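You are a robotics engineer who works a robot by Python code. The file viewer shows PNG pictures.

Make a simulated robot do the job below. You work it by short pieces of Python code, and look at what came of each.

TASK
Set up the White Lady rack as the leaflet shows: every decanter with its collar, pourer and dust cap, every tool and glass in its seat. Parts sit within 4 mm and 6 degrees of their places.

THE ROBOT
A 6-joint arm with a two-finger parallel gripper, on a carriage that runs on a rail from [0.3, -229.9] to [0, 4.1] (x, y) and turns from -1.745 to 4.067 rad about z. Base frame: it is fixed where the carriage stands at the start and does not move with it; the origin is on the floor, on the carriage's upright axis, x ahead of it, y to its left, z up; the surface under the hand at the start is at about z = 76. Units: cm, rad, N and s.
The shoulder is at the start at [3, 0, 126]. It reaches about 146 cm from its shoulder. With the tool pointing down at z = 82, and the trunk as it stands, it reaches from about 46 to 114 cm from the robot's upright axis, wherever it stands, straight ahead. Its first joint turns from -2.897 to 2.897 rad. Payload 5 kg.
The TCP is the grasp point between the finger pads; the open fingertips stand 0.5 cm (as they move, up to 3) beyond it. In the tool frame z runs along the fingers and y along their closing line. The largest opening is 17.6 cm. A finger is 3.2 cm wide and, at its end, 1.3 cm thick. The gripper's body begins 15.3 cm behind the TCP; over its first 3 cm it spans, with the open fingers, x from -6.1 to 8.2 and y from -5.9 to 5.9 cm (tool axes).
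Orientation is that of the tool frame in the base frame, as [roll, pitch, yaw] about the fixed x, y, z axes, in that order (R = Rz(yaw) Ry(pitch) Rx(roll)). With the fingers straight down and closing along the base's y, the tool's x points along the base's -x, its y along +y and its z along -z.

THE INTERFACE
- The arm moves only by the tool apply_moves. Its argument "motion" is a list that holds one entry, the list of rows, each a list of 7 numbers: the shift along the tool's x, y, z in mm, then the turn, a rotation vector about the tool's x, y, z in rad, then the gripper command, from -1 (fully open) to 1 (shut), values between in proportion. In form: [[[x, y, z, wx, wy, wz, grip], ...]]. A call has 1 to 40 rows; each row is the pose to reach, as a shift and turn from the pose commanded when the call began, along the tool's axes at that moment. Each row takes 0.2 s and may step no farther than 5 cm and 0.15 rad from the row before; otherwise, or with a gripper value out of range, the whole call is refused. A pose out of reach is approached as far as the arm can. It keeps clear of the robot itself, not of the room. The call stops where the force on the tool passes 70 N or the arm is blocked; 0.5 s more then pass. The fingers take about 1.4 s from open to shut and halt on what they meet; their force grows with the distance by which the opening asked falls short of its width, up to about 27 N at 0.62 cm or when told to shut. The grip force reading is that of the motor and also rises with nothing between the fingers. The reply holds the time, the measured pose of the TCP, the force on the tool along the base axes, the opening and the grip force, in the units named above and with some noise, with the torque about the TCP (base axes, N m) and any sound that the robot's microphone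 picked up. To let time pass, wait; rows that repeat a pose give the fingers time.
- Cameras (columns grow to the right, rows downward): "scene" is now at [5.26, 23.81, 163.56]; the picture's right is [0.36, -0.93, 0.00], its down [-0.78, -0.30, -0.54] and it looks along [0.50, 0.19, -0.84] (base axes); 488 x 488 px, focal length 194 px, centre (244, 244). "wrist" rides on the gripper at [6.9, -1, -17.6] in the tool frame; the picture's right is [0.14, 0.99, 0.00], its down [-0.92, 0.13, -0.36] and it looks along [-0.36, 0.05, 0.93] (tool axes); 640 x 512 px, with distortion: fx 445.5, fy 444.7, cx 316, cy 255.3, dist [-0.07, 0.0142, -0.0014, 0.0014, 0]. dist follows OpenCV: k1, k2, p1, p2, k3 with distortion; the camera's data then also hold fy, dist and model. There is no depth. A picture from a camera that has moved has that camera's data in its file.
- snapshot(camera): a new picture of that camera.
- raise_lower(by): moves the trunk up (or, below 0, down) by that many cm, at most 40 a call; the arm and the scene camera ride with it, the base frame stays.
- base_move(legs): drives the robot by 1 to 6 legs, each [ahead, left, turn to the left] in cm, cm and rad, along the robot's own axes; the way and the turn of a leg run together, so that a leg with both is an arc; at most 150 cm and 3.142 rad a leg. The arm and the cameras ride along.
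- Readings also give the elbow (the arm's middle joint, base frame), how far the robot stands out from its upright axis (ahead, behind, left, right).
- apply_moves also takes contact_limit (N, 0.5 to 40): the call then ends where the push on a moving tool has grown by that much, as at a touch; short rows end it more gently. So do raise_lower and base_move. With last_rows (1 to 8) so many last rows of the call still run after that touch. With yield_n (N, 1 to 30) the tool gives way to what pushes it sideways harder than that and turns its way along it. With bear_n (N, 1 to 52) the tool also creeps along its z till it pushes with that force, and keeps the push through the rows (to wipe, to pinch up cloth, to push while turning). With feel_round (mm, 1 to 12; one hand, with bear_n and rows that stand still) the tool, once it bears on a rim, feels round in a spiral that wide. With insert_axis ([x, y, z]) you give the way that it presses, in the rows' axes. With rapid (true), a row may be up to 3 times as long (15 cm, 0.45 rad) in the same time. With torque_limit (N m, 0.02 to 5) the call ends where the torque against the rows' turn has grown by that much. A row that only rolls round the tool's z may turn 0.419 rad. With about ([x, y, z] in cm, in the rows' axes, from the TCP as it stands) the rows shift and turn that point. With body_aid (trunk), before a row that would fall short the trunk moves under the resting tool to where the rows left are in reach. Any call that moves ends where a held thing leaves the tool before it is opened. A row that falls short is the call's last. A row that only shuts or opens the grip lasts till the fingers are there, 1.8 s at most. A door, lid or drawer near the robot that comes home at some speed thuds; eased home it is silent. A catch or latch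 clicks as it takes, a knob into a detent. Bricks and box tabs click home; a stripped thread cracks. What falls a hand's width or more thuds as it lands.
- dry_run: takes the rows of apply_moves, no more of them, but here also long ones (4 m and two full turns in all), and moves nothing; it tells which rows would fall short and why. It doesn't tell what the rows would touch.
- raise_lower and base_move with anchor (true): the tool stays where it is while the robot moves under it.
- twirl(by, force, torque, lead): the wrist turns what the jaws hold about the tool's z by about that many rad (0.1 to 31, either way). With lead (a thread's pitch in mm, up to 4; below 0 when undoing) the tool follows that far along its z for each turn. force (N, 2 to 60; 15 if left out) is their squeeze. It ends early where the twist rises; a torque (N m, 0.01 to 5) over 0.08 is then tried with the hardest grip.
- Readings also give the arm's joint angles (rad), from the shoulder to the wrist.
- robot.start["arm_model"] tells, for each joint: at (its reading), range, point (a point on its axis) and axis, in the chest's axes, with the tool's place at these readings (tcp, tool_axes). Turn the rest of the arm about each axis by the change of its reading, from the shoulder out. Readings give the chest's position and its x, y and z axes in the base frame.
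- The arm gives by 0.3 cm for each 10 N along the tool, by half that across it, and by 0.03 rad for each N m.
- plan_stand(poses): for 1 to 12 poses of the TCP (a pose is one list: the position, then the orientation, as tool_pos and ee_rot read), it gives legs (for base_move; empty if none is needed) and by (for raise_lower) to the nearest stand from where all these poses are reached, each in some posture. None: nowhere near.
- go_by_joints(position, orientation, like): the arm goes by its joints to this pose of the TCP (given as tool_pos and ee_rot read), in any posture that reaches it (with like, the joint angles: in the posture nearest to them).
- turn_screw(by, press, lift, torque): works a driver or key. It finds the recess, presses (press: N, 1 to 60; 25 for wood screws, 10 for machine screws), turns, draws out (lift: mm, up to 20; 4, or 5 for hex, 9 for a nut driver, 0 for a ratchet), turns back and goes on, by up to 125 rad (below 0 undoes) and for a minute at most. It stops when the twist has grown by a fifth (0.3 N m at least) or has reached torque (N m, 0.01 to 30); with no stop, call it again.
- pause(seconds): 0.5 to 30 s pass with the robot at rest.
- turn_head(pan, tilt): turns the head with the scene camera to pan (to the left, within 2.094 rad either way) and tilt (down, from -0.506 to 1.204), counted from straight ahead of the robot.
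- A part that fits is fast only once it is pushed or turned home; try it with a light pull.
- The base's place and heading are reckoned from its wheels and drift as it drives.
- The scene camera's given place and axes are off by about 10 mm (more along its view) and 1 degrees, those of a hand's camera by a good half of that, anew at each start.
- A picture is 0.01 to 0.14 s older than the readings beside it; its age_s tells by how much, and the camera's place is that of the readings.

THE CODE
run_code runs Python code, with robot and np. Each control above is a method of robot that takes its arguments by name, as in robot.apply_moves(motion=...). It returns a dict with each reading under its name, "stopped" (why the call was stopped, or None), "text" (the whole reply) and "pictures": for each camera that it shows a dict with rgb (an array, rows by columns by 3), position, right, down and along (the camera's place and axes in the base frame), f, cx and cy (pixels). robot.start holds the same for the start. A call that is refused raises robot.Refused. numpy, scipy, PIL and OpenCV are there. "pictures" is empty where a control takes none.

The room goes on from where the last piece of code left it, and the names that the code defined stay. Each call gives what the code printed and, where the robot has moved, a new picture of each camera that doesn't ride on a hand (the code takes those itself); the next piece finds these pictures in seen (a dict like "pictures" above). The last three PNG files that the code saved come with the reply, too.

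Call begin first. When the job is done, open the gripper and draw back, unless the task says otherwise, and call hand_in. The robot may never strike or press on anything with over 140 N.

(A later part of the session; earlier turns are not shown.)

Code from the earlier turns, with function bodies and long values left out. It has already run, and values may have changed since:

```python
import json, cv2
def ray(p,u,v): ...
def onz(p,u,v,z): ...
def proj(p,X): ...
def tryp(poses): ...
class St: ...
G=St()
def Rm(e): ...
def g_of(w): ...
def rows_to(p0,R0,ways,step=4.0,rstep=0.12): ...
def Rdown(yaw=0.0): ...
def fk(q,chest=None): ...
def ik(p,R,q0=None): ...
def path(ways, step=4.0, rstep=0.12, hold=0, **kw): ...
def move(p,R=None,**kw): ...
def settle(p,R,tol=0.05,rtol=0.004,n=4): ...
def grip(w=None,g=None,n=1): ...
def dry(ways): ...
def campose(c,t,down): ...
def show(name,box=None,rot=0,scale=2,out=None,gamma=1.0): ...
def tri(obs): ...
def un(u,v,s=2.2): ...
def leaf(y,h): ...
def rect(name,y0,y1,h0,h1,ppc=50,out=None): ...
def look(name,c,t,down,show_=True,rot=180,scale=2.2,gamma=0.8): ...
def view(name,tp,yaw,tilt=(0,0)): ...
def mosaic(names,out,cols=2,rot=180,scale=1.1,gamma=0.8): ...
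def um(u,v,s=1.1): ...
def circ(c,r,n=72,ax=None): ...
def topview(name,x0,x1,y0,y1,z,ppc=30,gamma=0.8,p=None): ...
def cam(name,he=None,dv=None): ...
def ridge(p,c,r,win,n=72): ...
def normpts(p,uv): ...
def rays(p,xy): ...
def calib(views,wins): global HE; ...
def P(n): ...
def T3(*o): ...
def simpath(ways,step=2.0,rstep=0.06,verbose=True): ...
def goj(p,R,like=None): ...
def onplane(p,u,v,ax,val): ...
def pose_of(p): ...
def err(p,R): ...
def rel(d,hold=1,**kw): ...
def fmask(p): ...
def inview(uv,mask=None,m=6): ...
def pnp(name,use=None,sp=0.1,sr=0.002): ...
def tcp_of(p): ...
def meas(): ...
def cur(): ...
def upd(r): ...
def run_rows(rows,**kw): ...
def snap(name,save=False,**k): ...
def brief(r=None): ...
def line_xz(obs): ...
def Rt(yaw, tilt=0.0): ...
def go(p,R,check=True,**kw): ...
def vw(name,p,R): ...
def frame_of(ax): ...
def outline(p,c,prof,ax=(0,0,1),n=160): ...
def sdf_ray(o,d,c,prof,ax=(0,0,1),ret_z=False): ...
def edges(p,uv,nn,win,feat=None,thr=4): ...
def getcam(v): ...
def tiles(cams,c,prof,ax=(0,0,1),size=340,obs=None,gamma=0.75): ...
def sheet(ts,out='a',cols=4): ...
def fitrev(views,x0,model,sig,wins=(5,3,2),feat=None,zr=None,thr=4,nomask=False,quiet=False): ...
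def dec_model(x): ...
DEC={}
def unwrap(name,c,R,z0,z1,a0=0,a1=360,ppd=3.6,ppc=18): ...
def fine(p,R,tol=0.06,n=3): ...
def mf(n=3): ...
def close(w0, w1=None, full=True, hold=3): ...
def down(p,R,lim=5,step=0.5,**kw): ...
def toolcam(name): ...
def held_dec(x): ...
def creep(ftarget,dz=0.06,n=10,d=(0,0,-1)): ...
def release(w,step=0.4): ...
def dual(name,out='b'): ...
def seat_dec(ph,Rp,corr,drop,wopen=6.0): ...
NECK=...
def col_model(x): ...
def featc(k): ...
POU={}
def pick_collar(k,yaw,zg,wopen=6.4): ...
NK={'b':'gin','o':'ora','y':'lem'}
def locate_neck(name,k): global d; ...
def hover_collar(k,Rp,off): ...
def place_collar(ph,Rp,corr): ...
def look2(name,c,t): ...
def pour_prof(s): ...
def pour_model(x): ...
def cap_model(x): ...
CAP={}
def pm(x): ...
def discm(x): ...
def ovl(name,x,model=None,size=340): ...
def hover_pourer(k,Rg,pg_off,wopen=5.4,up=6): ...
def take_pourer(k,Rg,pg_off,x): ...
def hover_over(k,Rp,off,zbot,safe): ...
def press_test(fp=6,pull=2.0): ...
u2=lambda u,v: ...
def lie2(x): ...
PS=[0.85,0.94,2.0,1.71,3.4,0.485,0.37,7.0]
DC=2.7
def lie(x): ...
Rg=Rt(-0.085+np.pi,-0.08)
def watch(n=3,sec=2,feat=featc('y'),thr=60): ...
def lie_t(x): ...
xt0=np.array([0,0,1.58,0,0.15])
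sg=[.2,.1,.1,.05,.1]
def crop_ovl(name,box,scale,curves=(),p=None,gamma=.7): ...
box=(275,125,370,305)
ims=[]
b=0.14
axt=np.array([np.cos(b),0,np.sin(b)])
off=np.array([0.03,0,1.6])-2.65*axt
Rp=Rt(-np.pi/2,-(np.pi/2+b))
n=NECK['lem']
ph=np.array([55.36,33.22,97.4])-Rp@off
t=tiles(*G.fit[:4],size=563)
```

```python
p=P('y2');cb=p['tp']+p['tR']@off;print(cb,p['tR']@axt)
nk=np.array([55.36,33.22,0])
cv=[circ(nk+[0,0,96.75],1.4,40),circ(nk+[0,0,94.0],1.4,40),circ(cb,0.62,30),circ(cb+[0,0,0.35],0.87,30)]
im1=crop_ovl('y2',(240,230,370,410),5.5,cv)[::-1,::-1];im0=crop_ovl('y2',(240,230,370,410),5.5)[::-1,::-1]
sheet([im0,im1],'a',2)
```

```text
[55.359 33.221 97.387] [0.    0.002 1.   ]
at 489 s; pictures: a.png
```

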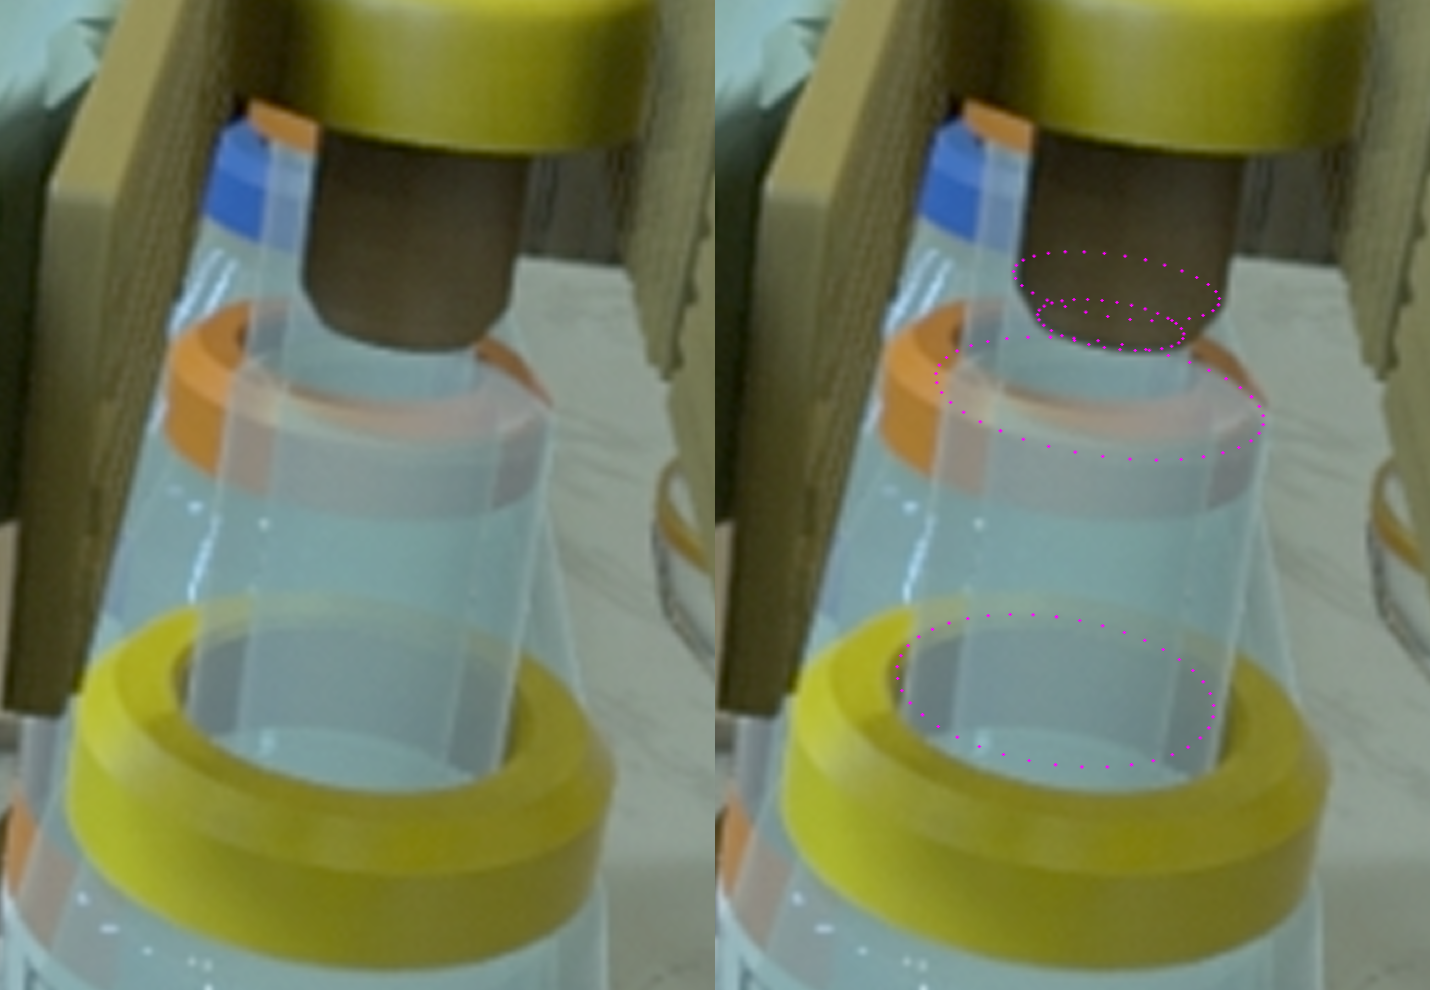

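```python
t=ph+[0.02,-0.03,0]
r=down(t-[0,0,3.3],Rp,lim=2.5,step=0.25);brief();print('went',t[2]-G.p[2],'expected 2.7');print(mf())
snap('y3');show('y3',rot=0,scale=1.6,gamma=.8,out='a')
```

```text
t 492.0 p [55.37 31.61 97.23] F [0.1, 0.3, 0.8] T [0.06, 0.12, -0.02] w 3.44 gf 12.8 q [0.84, 1.0, 0.0, 2.31, 1.42, 1.69, -0.16] STOP stopped in row 13: the force on the tool changed by as much as was asked; the commanded pose now lies on the row's line, as far along as the tool got
   > heard: snap
   > stopped in row 13: the force on the tool changed by as much as was asked; the commanded pose now lies on the row's line, as far along as the tool got
went 2.563017510261517 expected 2.7
[-0.09 -0.67  0.89]
at 493 s; pictures: scene, a.png
```

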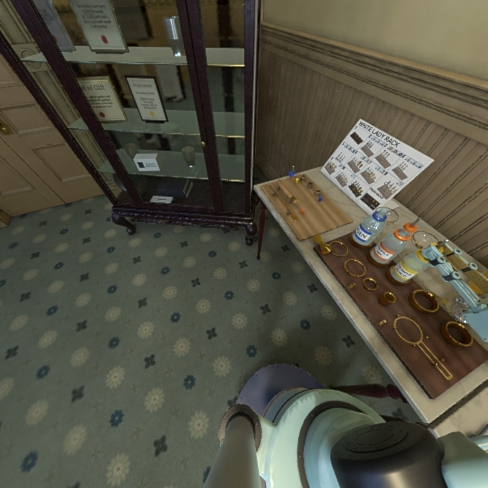

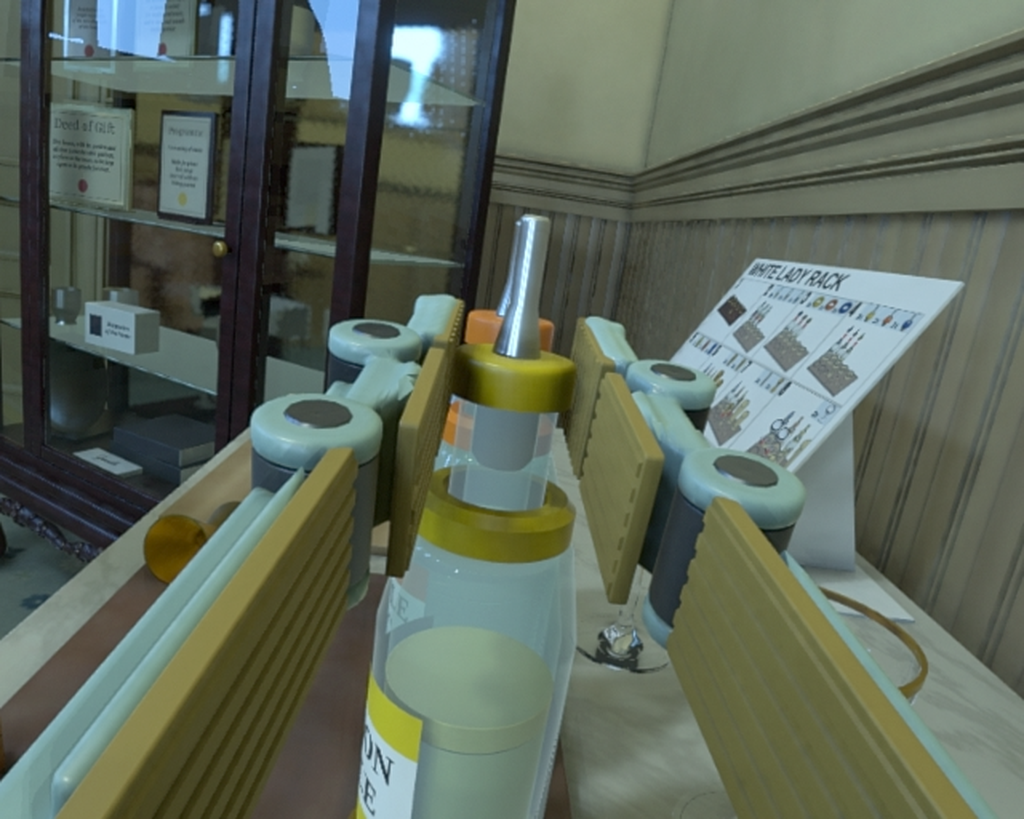

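```python
press_test(fp=5,pull=1.5)
release(6.0);go(G.p+[0,-7,0],Rp,step=1.5);snap('y4')
go([54,22,112],Rp,step=2.5)
go([50,25,113],Rt(-1.57,-0.3),step=2);go([48,45,112],Rt(0,0))
show('y4',rot=0,scale=1.6,gamma=.8,out='a');brief()
```

```text
z 97.15 [ 0.23 -1.13  4.31]
  z 97.07 [ 0.26 -0.67  4.16]
  z 96.99 [ 1.43 -1.27  8.77]
  up z 97.07 [ 1.62 -0.97  8.49] []
  up z 97.15 [ 0.69 -0.39  4.25] []
  up z 97.23 [ 0.04 -0.29 -0.16] []
  up z 97.31 [-0.15 -0.21 -4.16] []
held by the fit: True
  z 97.23 [ 0.44 -0.09 -1.37]
  z 97.15 [ 0.26 -1.41  4.02]
t 515.4 p [ 47.98  44.96 111.99] F [-0.1, 0.3, 0.2] T [0.01, 0.01, -0.02] w 6.0 gf 0.1 q [-0.0, 0.24, 0.0, 1.98, -0.01, 0.92, 0.72]
at 515 s; pictures: scene, a.png
```

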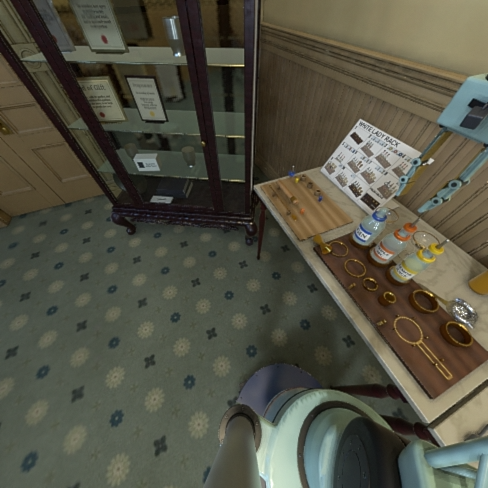

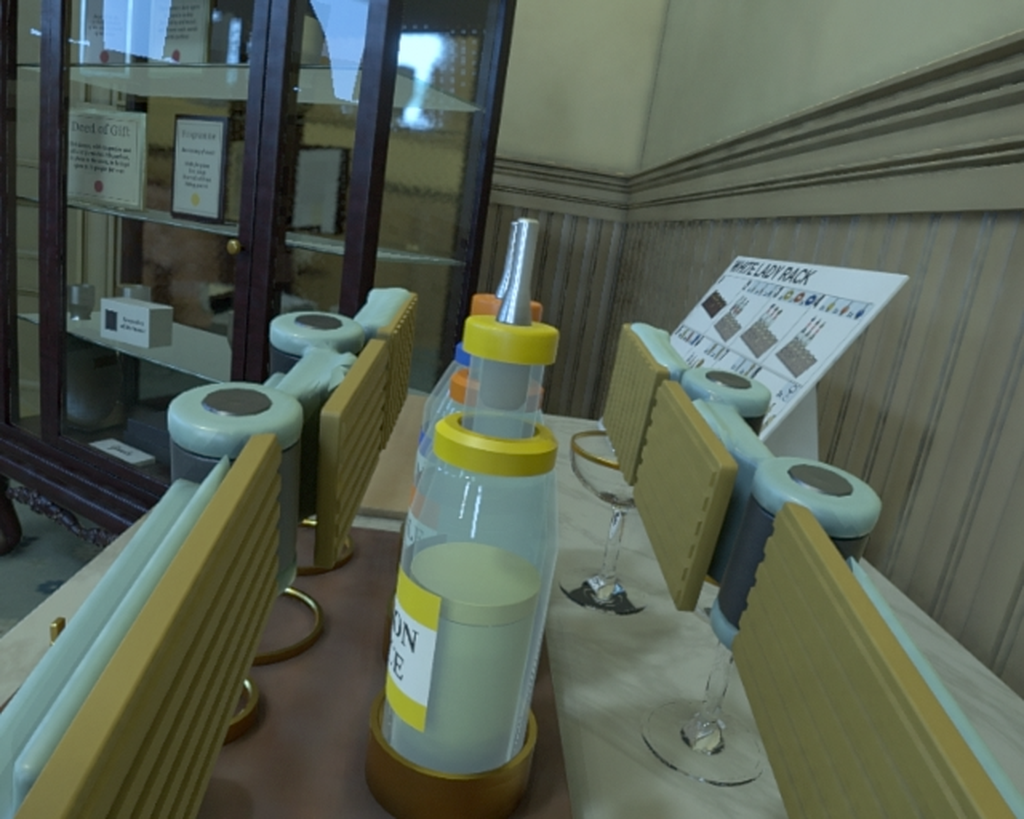

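```python
def hover_pourer(k,Rg,pg_off,wopen=5.4,up=6):
    c=np.array([*POU[k][:2],76.15]);pg=c+pg_off
    go(pg+[0,0,11],Rg);grip(w=wopen);go(pg+[0,0,up],Rg,step=2);fine(pg+[0,0,up],Rg);snap('q1')
    x=fitrev(['q1'],[*c,0,0],discm,[.3,.3,.02,.002,.002],feat=featc(k),wins=(6,3,2));t=ovl('q1',x)
    pg=x[:3]+pg_off;go(pg+[0,0,2.4],Rg,step=1.0);fine(pg+[0,0,2.4],Rg);snap('q2')
    x=fitrev(['q2'],x,discm,[.3,.3,.02,.002,.002],feat=featc(k),wins=(4,3,2));t+=ovl('q2',x)
    sheet(t,'a',2);return x
Rg=Rt(1.4,0.12);pg_off=np.array([0,0,2.7])-1.75*Rg[:,2]
go([48,80,102],Rt(0.8,0.1));go([52,98,96],Rg)
x=hover_pourer('b',Rg,pg_off);brief();show('q2',rot=180,scale=1.6,gamma=.8,out='b')
```

```text
fit [ 53.731 106.275  76.148   0.     -0.   ] [(132, 0.008)]
fit [ 53.73  106.282  76.146   0.     -0.   ] [(134, 0.016)]
t 524.6 p [ 53.7  106.07  82.99] F [0.2, 0.0, 0.9] T [-0.01, 0.03, 0.05] w 5.38 gf 0.1 q [-0.38, 1.23, 0.0, 0.65, 0.04, 1.15, -0.33]
at 525 s; pictures: scene, a.png, b.png
```

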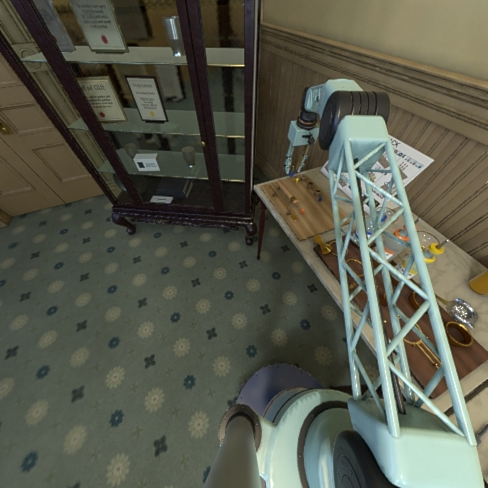

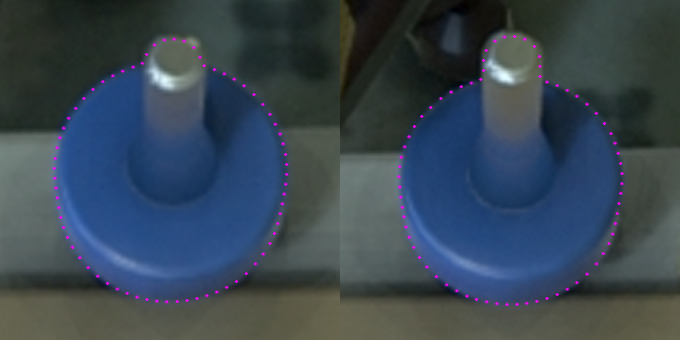

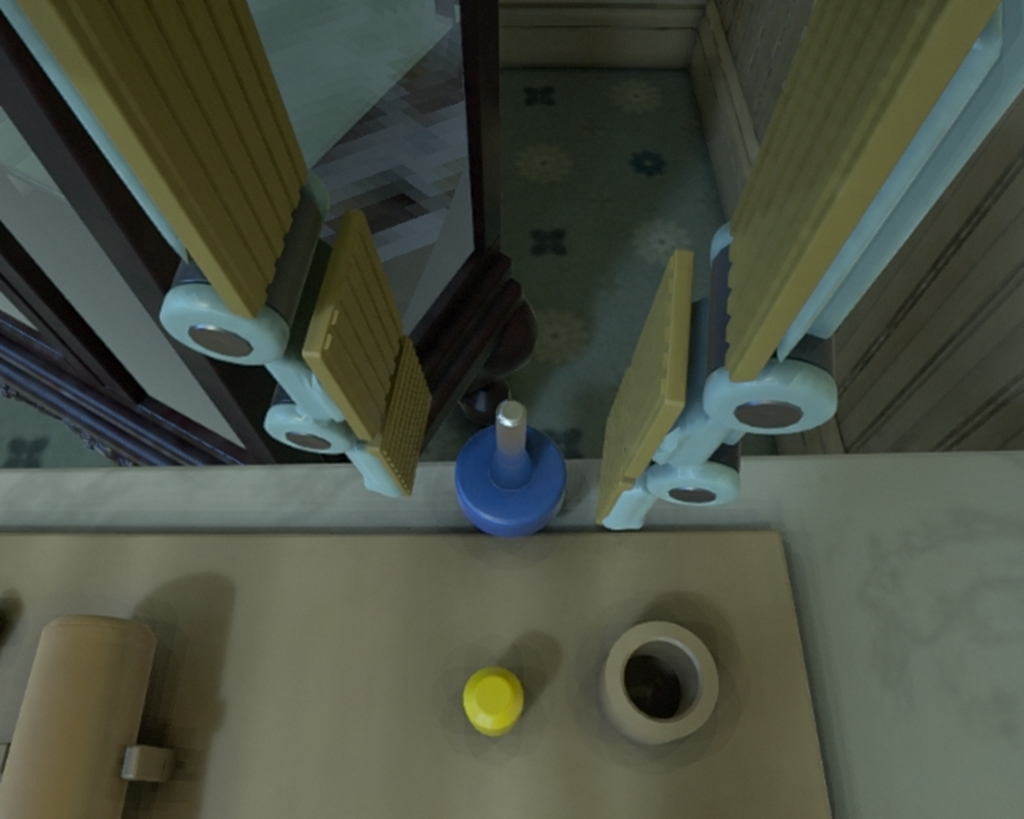

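```python
pg=x[:3]+pg_off
r=down(pg,Rg,lim=2.5,step=0.3);brief();assert not r['stopped']
run_rows([[0,0,0,0,0,0,g_of(w)] for w in[5.0,4.6,4.2,3.85,3.5,3.5,3.05,3.05,3.05,3.05]]);brief()
assert 3.2<G.last['grip_width']<3.7
go(pg+[0,0,0.3],Rg,step=0.3);snap('q3')
def inhand(name,x0,sig=(.2,.1,.03,.03,.03)):
    # x: base in tool frame + lean
    def m(x):
        a=np.array(x0[3:6])+[x[3],x[4],0];return np.array(x[:3]),[(2.0,1.56),(2.15,1.71),(3.2,1.71),(3.35,1.56),(3.36,0.58),(4.5,0.41),(6.9,0.37),(7.0,0.3)],a
    return fitrev([toolcam(name)],[*x0[:3],0,0],m,sig,wins=(3,2,2),thr=3,nomask=True)
x0=np.r_[-Rg.T@pg_off,Rg.T@[0,0,1]];print(x0)
inhand('q3',x0)
for i in range(2):
    upd(robot.pause(seconds=2));snap('q3');inhand('q3',x0)
dual('q3')
```

```text
t 526.8 p [ 53.62 106.12  80.59] F [1.3, 0.4, -1.0] T [-0.02, 0.0, 0.0] w 5.38 gf 0.0 q [-0.38, 1.24, 0.0, 0.66, 0.04, 1.12, -0.33] 
t 528.9 p [ 53.62 106.12  80.59] F [0.4, 0.2, 0.2] T [0.03, 0.01, 0.0] w 3.45 gf 14.7 q [-0.38, 1.24, 0.0, 0.66, 0.04, 1.12, -0.33] 
   > mean force: [0.09, -0.08, 0.16]
[ 0.323  0.     4.431 -0.12   0.    -0.993]
fit [ 0.392  0.028  4.429 -0.013 -0.01 ] [(151, 0.014)]
fit [ 0.389  0.028  4.43  -0.012 -0.01 ] [(150, 0.014)]
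fit [ 0.389  0.028  4.429 -0.013 -0.01 ] [(149, 0.012)]
at 534 s; pictures: scene, b.png
```

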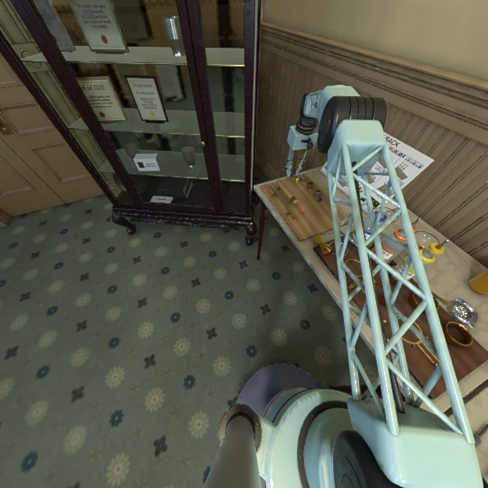

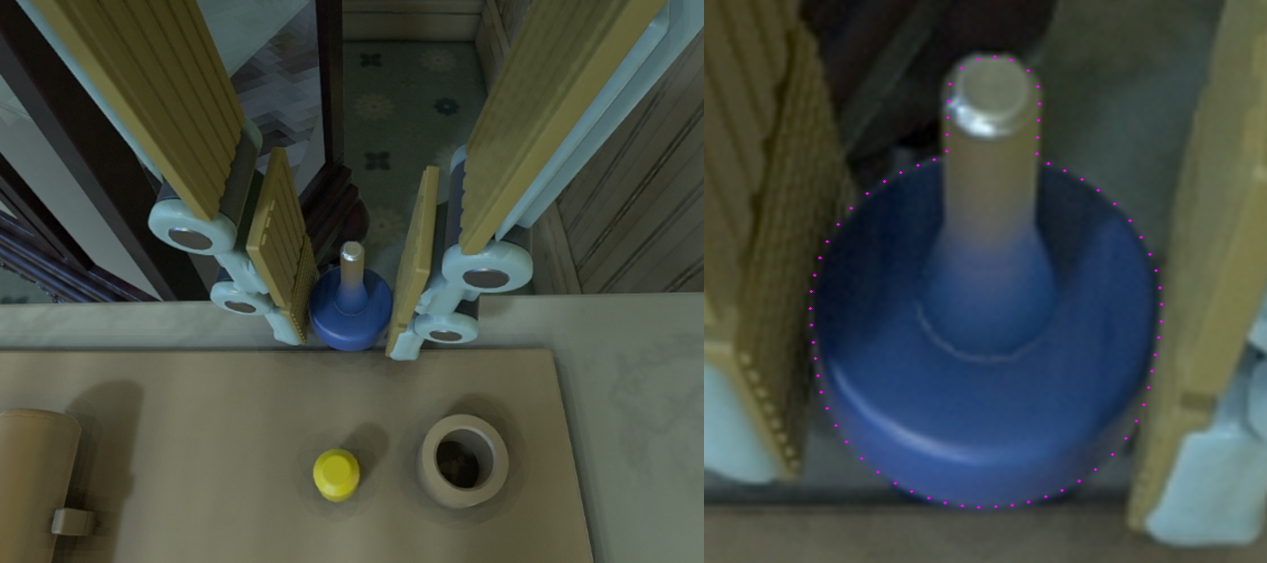

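```python
go(pg+[0,-0.8,4.5],Rg,step=0.6);go([50,88,85.5],Rg,step=1.2);snap('q4');y=inhand('q4',x0)
assert np.linalg.norm(y[:2]-[0.389,0.028])<0.1
Rp=Rt(0,0.12);off=np.array([0.375,0.02,4.43])
go([50,76,90],Rt(0.7,0.12),step=1.5,rstep=0.07);go([50,68,106],Rp,step=1.5,rstep=0.07)
def hover_over(k,Rp,off,zbot,safe):
    n=NECK[NK[k]];ph=np.array([n[0],n[1],zbot])-Rp@off
    go([*G.p[:2],safe],G.R,step=1.5)
    go([*ph[:2],safe],Rp,step=1.8,rstep=0.08);go(ph,Rp,step=1.2);fine(ph,Rp);snap('k3');brief()
    tv,x=locate_neck('k3',k);cc=tv+G.Ra@off
    print('part base',cc,'neck now',x[:2],'neck before',n[:2]);dual('k3')
    return ph,(2*x[:2]+n[:2])/3-cc[:2]
ph,corr=hover_over('b',Rp,off,97.4,106);print(corr);y=inhand('k3',x0)
assert np.linalg.norm(corr)<0.25
t=ph+[*corr,0];go(t-[0,0,.25],Rp)
r=down(t-[0,0,3.3],Rp,lim=3,step=0.3);brief();print('went',t[2]-G.p[2],'expected 2.6')
if 'snap' in r['text']:
    press_test();release(5.4);go([*G.p[:2],110],Rp,step=2)
snap('k5');show('k5',rot=180,scale=1.3,gamma=.8,out='a')
```

```text
fit [ 0.38   0.019  4.432 -0.008 -0.009] [(152, 0.009)]
t 549.6 p [ 55.35  52.43 101.84] F [-0.5, -0.5, 0.9] T [0.01, 0.02, -0.04] w 3.45 gf 14.5 q [-0.05, 0.44, 0.0, 1.93, -0.13, 0.7, 0.86] 
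pnp [-0.051  0.022 -0.005  0.     0.001  0.   ]
fit [55.505 52.468 77.499 -0.     0.   ] [(56, 0.026)]
part base [55.443 52.47  97.388] neck now [55.505 52.468] neck before [55.509 52.45 ]
[ 0.063 -0.008]
fit [ 0.375 -0.008  4.434 -0.006 -0.004] [(151, 0.012)]
t 552.9 p [55.32 52.36 99.23] F [-1.6, -0.3, 0.4] T [-0.07, 0.03, 0.0] w 3.45 gf 15.0 q [-0.05, 0.46, 0.0, 1.95, -0.14, 0.65, 0.87] STOP stopped in row 11: the force on the tool changed by as much as was asked; the commanded pose now lies on the row's line, as far along as the tool got
   > heard: snap
   > stopped in row 11: the force on the tool changed by as much as was asked; the commanded pose now lies on the row's line, as far along as the tool got
went 2.608821411505545 expected 2.6
  z 99.15 [-1.56 -0.26  2.71]
  z 99.07 [-1.94 -0.32  4.35]
  z 98.99 [-1.62  0.34  4.54]
  z 98.91 [-1.99  0.58  7.29]
  up z 98.99 [-2.51 -0.84  5.58] []
  up z 99.07 [-1.97 -0.95  3.54] []
  up z 99.15 [-1.58 -0.34  2.61] []
  up z 99.23 [-0.83 -1.49  0.31] []
  up z 99.31 [-0.59 -0.3  -3.23] []
held by the fit: True
  z 99.23 [-0.79 -0.13 -0.57]
  z 99.15 [-1.33  0.25  2.35]
at 569 s; pictures: scene, b.png, a.png
```

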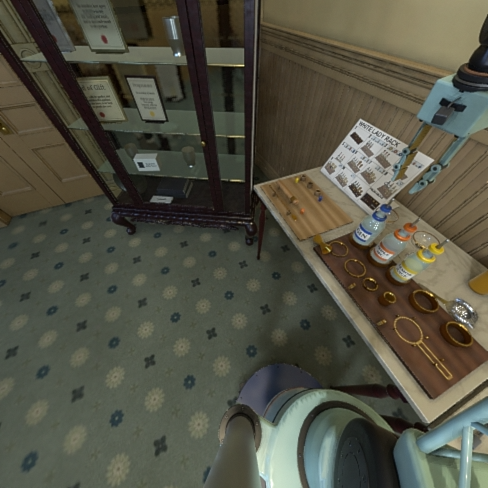

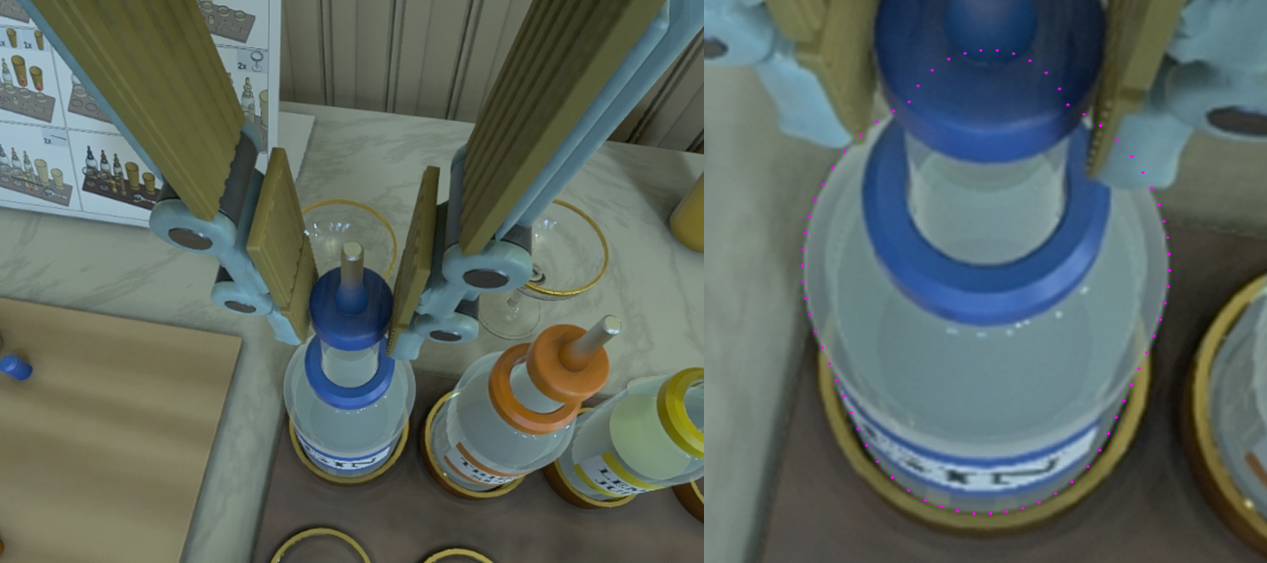

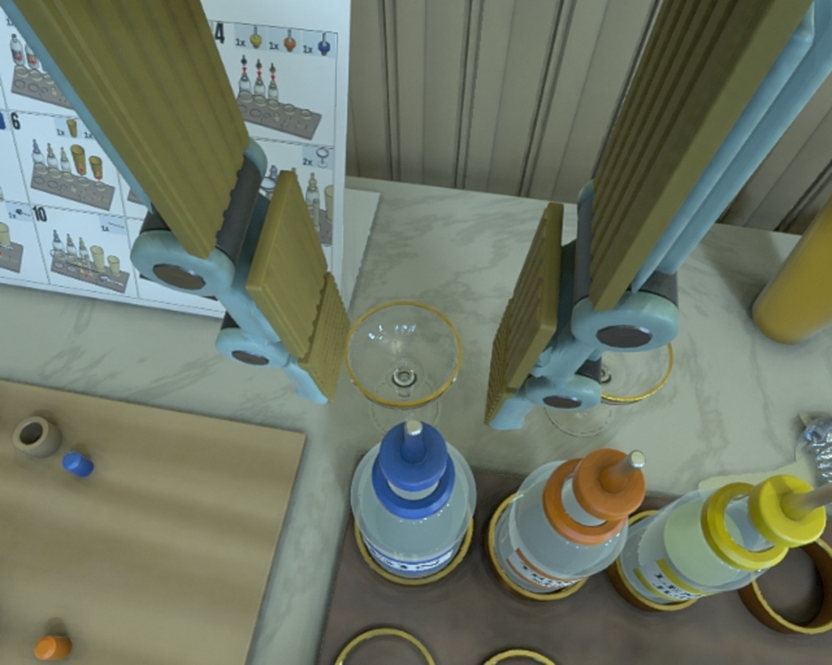

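```python
grip(g=-1)
vw('s1',[50,43,106],Rt(0,0.15));vw('s2',[54,38,109],Rt(1.0,0.1));vw('s3',[54,48,109],Rt(-1.0,0.1))
for n in['s1','s2','s3']: print(pnp(n,use=['G1','G2','J','M','T1','ST','T2']))
def topm(x): return np.array(x[:3]),[(2.0,1.56),(2.15,1.71),(3.2,1.71),(3.35,1.56),(3.36,0.58),(4.5,0.41),(6.9,0.37),(7.0,0.3)],(x[3],x[4],1)
SP={};ts=[]
for k in 'boy':
    n=NECK[NK[k]];SP[k]=fitrev(['s1','s2','s3'],[n[0],n[1],94.8,0,0],topm,[.2,.2,.2,.02,.02],wins=(5,3,2),thr=3);ts+=tiles(*G.fit[:4]);print(k,SP[k][:2]-n[:2],'tip',SP[k][:3]+7*np.array([SP[k][3],SP[k][4],1]))
sheet(ts,'a',3)
```

```text
s1 [ 49.98  42.89 106.02] [-0.    0.25  0.    2.13 -0.15  0.64  0.83]
s2 [ 54.1   38.12 109.  ] [ 0.18  0.24  0.    2.06  0.07  0.75 -0.52]
s3 [ 54.02  47.93 108.95] [-0.02  0.36  0.    1.86 -0.13  0.93  1.81]
[-0.062  0.003  0.038  0.001  0.    -0.001]
[-0.041 -0.021  0.011  0.001 -0.    -0.002]
[-0.05   0.079  0.004 -0.001 -0.    -0.   ]
fit [55.48  52.468 94.65   0.007 -0.001] [(147, 0.015), (132, 0.017), (122, 0.031)]
b [-0.029  0.018] tip [ 55.527  52.462 101.65 ]
fit [55.515 42.394 94.603  0.007  0.004] [(153, 0.015), (129, 0.019), (125, 0.031)]
o [ 0.007 -0.018] tip [ 55.564  42.425 101.603]
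fit [55.417 33.201 94.681  0.002  0.005] [(153, 0.016), (129, 0.027), (126, 0.026)]
y [ 0.034 -0.012] tip [ 55.431  33.234 101.681]
at 578 s; pictures: scene, a.png
```

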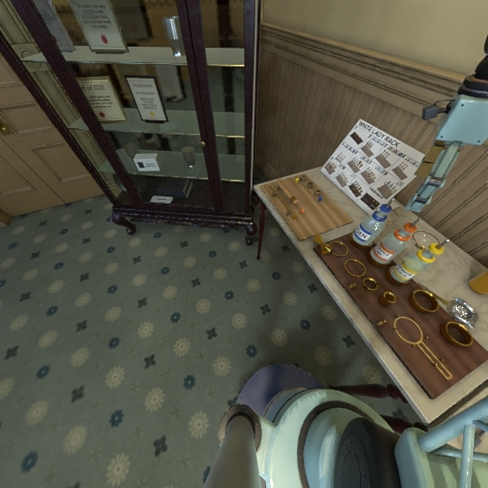

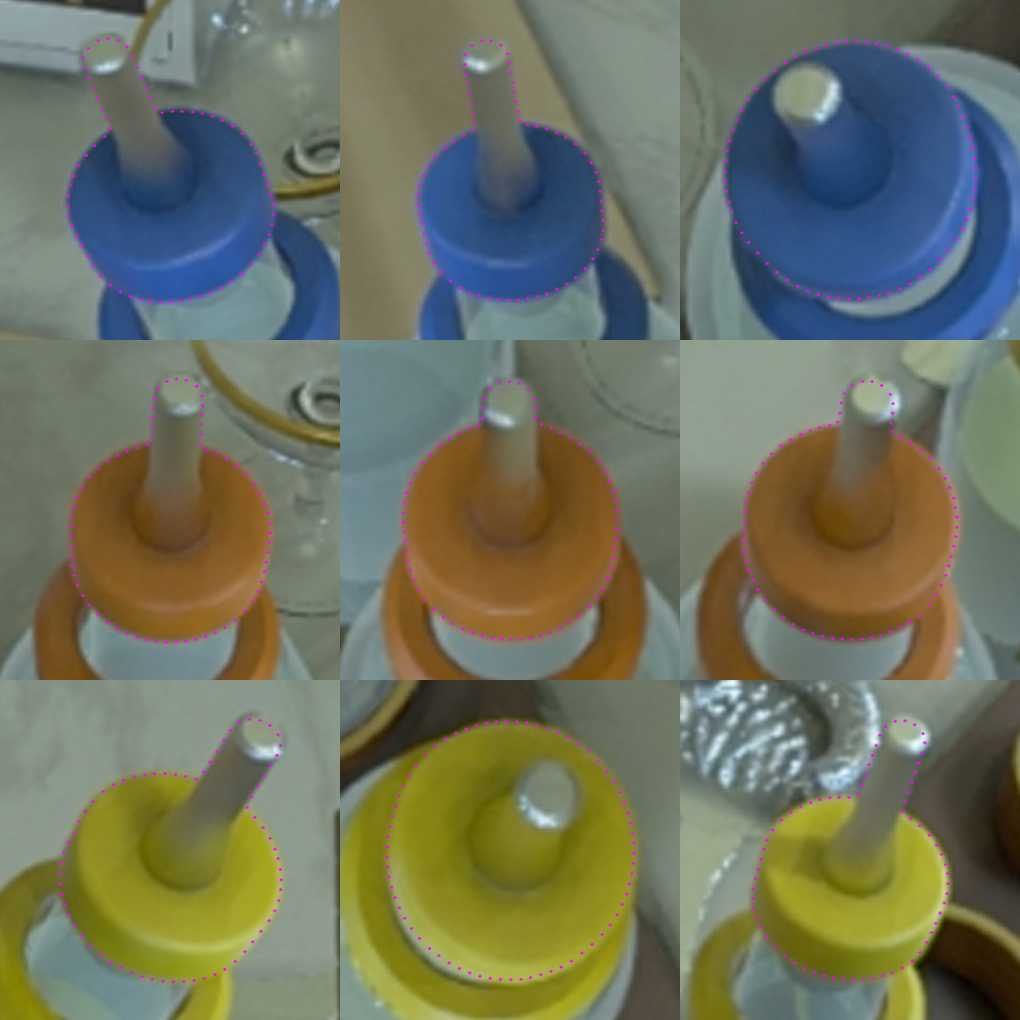

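```python
CP=[(0,0.76),(2.3,0.76),(2.56,0.5)]
def capw(x): return np.array(x[:3]),CP,(0,0,1)
def capt(x): return np.array(x[:3]),CP,(x[3],x[4],-1)
def pick_cap(k,yaw):
    Rg=Rt(yaw);c=np.array([*CAP[k][:2],77.15]);o=np.array([0,0,3.45])
    go([*c[:2],G.p[2]],Rg);grip(w=3.2);go(c+o+[0,0,4],Rg,step=3);fine(c+o+[0,0,4],Rg);snap('q1')
    x=fitrev(['q1'],c,capw,[.3,.3,.02],feat=featc(k),wins=(6,3,2));t=tiles(*G.fit[:4])
    assert np.linalg.norm(x[:2]-c[:2])<0.4
    go(x+o+[0,0,1.5],Rg,step=1);snap('q2')
    x=fitrev(['q2'],x,capw,[.3,.3,.02],feat=featc(k),wins=(4,3,2));t+=tiles(*G.fit[:4])
    r=down(x+o,Rg,lim=2.5,step=0.3);assert not r['stopped']
    run_rows([[0,0,0,0,0,0,g_of(w)] for w in[2.8,2.4,2.0,1.65,1.65,1.2,1.2,1.2,1.2]]);brief()
    assert 1.25<G.last['grip_width']<1.75
    go(x+o+[0,0,3],Rg,step=0.6);snap('q3')
    y=fitrev([toolcam('q3')],[0,0,3.45,0,0],capt,[.2,.05,.03,.02,.01],feat=featc(k),wins=(4,3,2),nomask=True);t+=tiles(*G.fit[:4])
    sheet(t,'a',3);return y
def hover_cap(k,y,Rp):
    go([*G.p[:2],95],G.R,step=2);go([48,66,109],Rp,step=2,rstep=0.08)
    s=SP[k];ph=np.array([s[0]+.02,s[1],102.5])-Rp@y[:3]
    go([*ph[:2],109],Rp,step=2);go(ph,Rp,step=1);fine(ph,Rp);snap('k3')
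    y2=fitrev([toolcam('k3')],y,capt,[.1,.05,.02,.01,.01],feat=featc(k),wins=(2,2),nomask=True,zr=(0.8,3))
    pnp('k3',use=['G1','G2','J','M','T1','ST','T2']);tv,Rv=tcp_of(P('k3'))
    x=fitrev(['k3'],[*s[:3],0,0],discm,[.15,.15,.01,.001,.001],wins=(3,2,2),thr=3);dual('k3')
    cb=tv+Rv@y[:3];print('cap base',cb,'disc now',x[:2],'before',s[:2])
    return ph,(2*x[:2]+s[:2])/3-cb[:2]
go([50,70,108],Rt(0.3))
y=pick_cap('b',1.0);Rp=Rt(0);ph,corr=hover_cap('b',y,Rp);print(corr)
```

```text
fit [55.751 81.519 77.151] [(83, 0.013)]
fit [55.801 81.567 77.151] [(91, 0.011)]
t 590.9 p [55.81 81.56 80.6 ] F [0.2, 0.6, -1.3] T [-0.02, -0.03, 0.04] w 1.55 gf 12.1 q [-0.25, 0.94, 0.0, 1.38, -0.0, 0.82, -0.05] 
   > mean force: [-0.03, -0.04, -0.02]
fit [-0.031  0.003  3.449 -0.005  0.001] [(91, 0.011)]
fit [-0.03   0.003  3.449 -0.005  0.   ] [(56, 0.013)]
fit [55.439 52.476 94.65  -0.     0.   ] [(47, 0.016)]
cap base [ 55.504  52.474 102.483] disc now [55.439 52.476] before [55.48  52.468]
[-0.051 -0.   ]
at 601 s; pictures: scene, a.png, b.png
```

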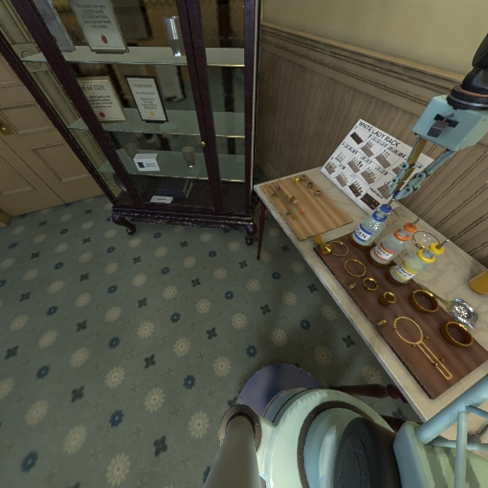

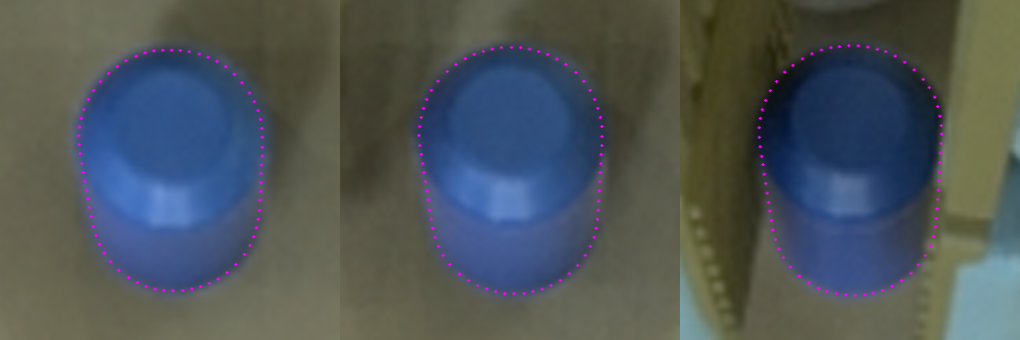

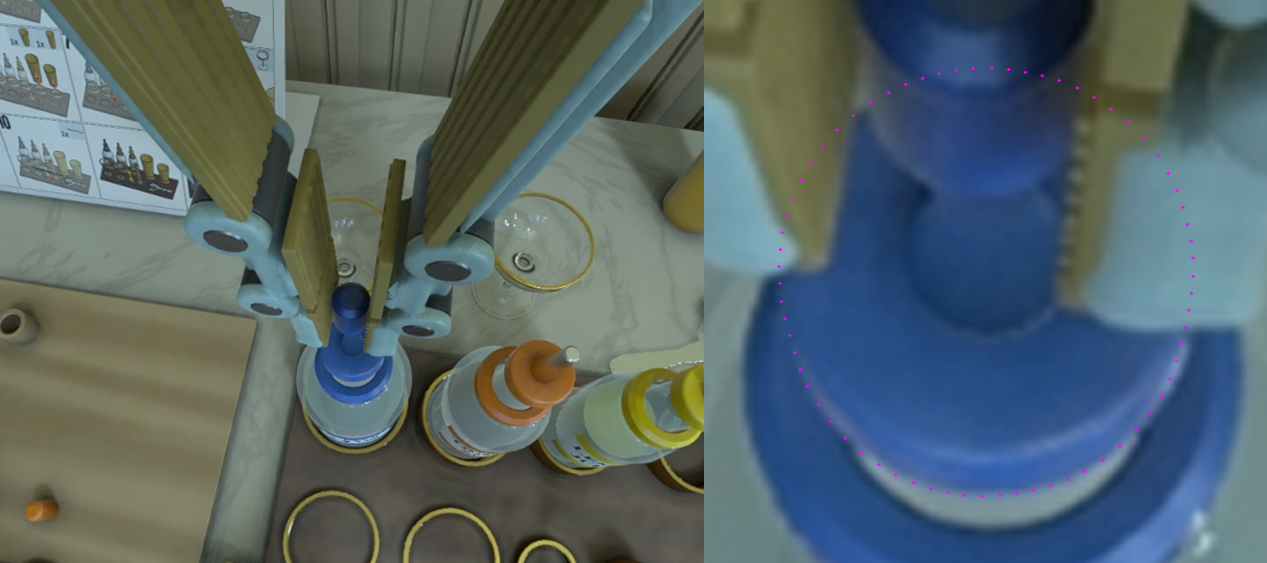

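```python
def put_cap(ph,corr):
    t=ph+[*corr,0];go(t-[0,0,.25],Rp)
    r=down(t-[0,0,3.7],Rp,lim=2.5,step=0.25);brief();print('went',t[2]-G.p[2]);print(mf())
    snap('k4');y2=fitrev([toolcam('k4')],y,capt,[.1,.05,.1,.01,.01],feat=featc(k),wins=(3,2),nomask=True,zr=(0.8,3));dual('k4')
    return t[2]-G.p[2],'snap' in r['text']
k='b';print(put_cap(ph,corr+[0.02,0]))
```

```text
t 603.2 p [ 55.58  52.53 105.05] F [-0.4, 0.9, 0.8] T [-0.04, 0.02, 0.05] w 1.55 gf 12.2 q [-0.01, 0.44, 0.0, 1.82, 0.0, 0.88, 0.72] STOP stopped in row 4: the force on the tool changed by as much as was asked; the commanded pose now lies on the row's line, as far along as the tool got
   > stopped in row 4: the force on the tool changed by as much as was asked; the commanded pose now lies on the row's line, as far along as the tool got
went 0.8985938003764602
[-0.3  -0.34  0.43]
fit [-0.035  0.004  3.449 -0.005  0.   ] [(49, 0.009)]
(np.float64(0.8985938003764602), False)
at 604 s; pictures: scene, b.png
```

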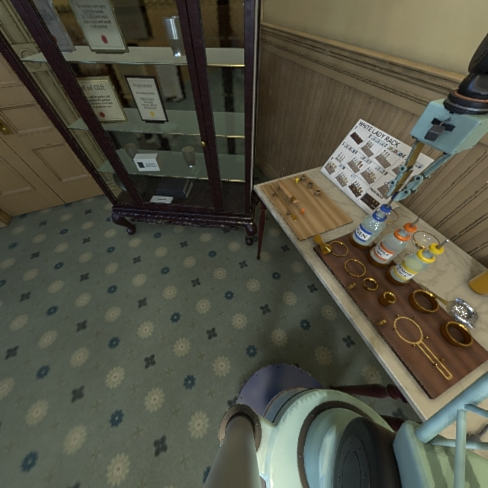

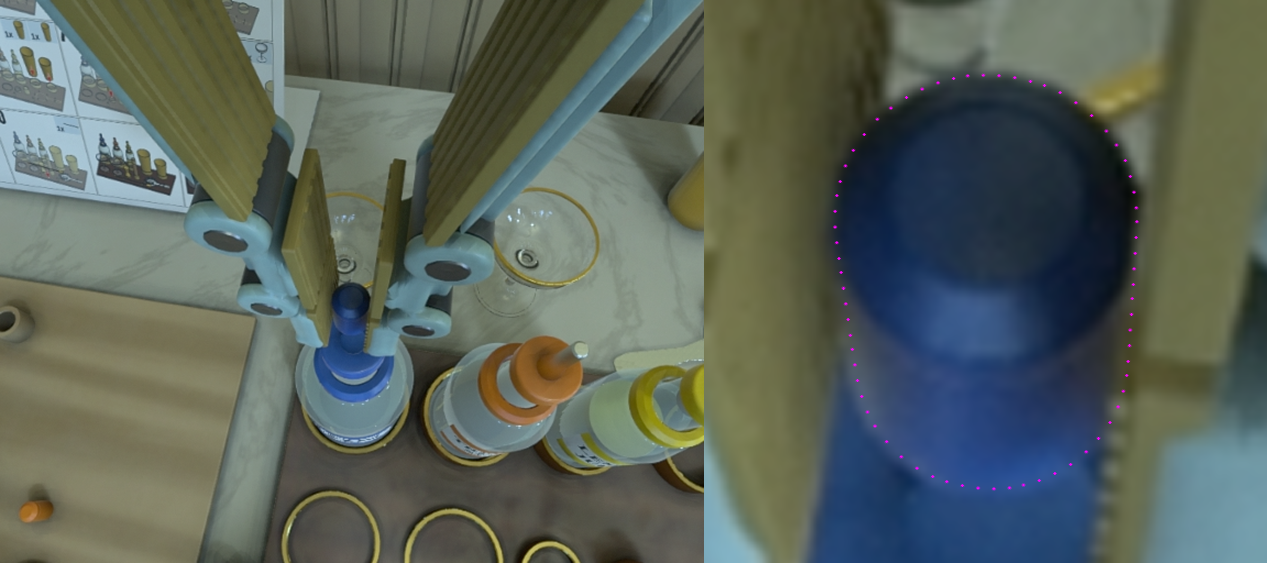

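```python
def cap_err(name,k):
    pnp(name,use=['G1','G2','J','M','T1','ST','T2']);tv,Rv=tcp_of(P(name));s=SP[k]
    x=fitrev([name],[*s[:3],0,0],discm,[.15,.15,.01,.001,.001],wins=(3,2,2),thr=3,quiet=True)
    cb=tv+Rv@y[:3];print('cap base',cb,'disc',x[:2],'diff',cb[:2]-x[:2],'lean',Rv[:,2]);return cb,x
cb,x=cap_err('k4','b');cap_err('k3','b')
p=P('k4');s=SP['b']
cv=[circ([x[0],x[1],s[2]+3.36],0.62,30),circ([x[0],x[1],s[2]+3.36],1.58,50),circ(cb,0.76,30)]
sheet([crop_ovl('k4',(280,160,365,270),8),crop_ovl('k4',(280,160,365,270),8,cv)],'a',2)
```

```text
cap base [ 55.548  52.512 101.588] disc [55.468 52.486] diff [0.08  0.026] lean [-0.001 -0.    -1.   ]
cap base [ 55.504  52.474 102.483] disc [55.439 52.476] diff [ 0.065 -0.003] lean [ 0.  0. -1.]
at 604 s; pictures: a.png
```

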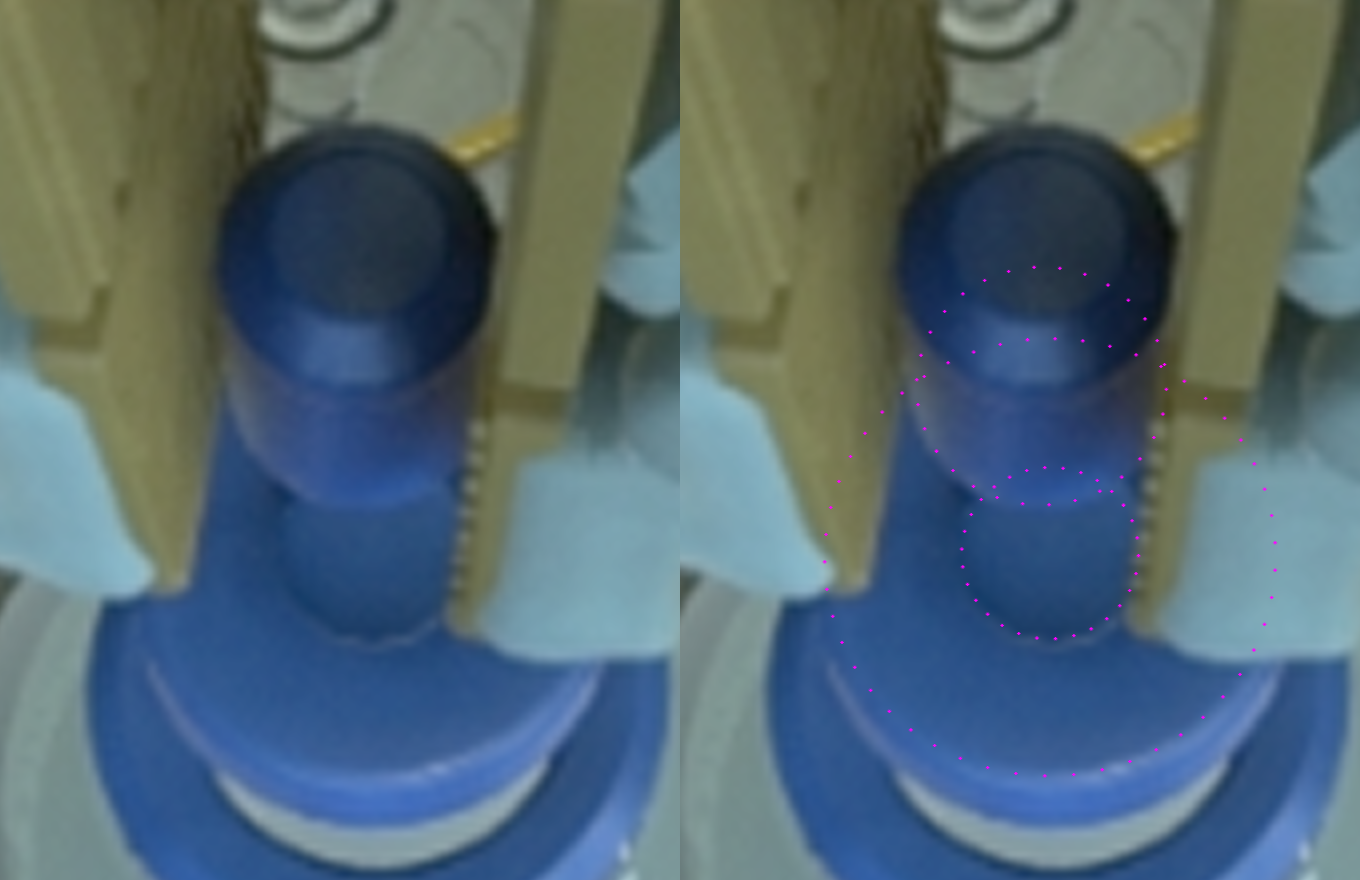

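```python
def align_cap(k,tol=0.04,n=4,dz=0.0):
    for i in range(n):
        snap('k6');cb,x=cap_err('k6',k);e=x[:2]-cb[:2]
        if np.linalg.norm(e)<tol and dz==0: return True
        rel([*e,dz],hold=2);dz=0
    return False
align_cap('b',dz=0.25)
z0=G.p[2];r=down(G.p-[0,0,3.0],Rp,lim=2.5,step=0.25);brief();print('went',z0-G.p[2]);print(mf())
snap('k4');cap_err('k4','b');show('k4',rot=180,scale=1.3,gamma=.8,out='a')
```

```text
cap base [ 55.548  52.513 101.589] disc [55.469 52.486] diff [0.079 0.027] lean [-0.001 -0.    -1.   ]
cap base [ 55.383  52.466 101.837] disc [55.451 52.486] diff [-0.068 -0.02 ] lean [ 0.  0. -1.]
cap base [ 55.435  52.483 101.828] disc [55.437 52.483] diff [-0.002  0.   ] lean [ 0.001 -0.    -1.   ]
t 607.9 p [ 55.46  52.49 103.3 ] F [-1.0, -0.1, 1.2] T [-0.02, 0.02, 0.0] w 1.55 gf 12.0 q [-0.01, 0.46, 0.0, 1.84, -0.0, 0.84, 0.72] STOP stopped in row 10: the force on the tool changed by as much as was asked; the commanded pose now lies on the row's line, as far along as the tool got
   > stopped in row 10: the force on the tool changed by as much as was asked; the commanded pose now lies on the row's line, as far along as the tool got
went 1.9467250066111177
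[ 0.18 -0.19  0.77]
cap base [55.466 52.459 99.836] disc [55.433 52.479] diff [ 0.033 -0.02 ] lean [ 0.001 -0.    -1.   ]
at 609 s; pictures: scene, a.png
```

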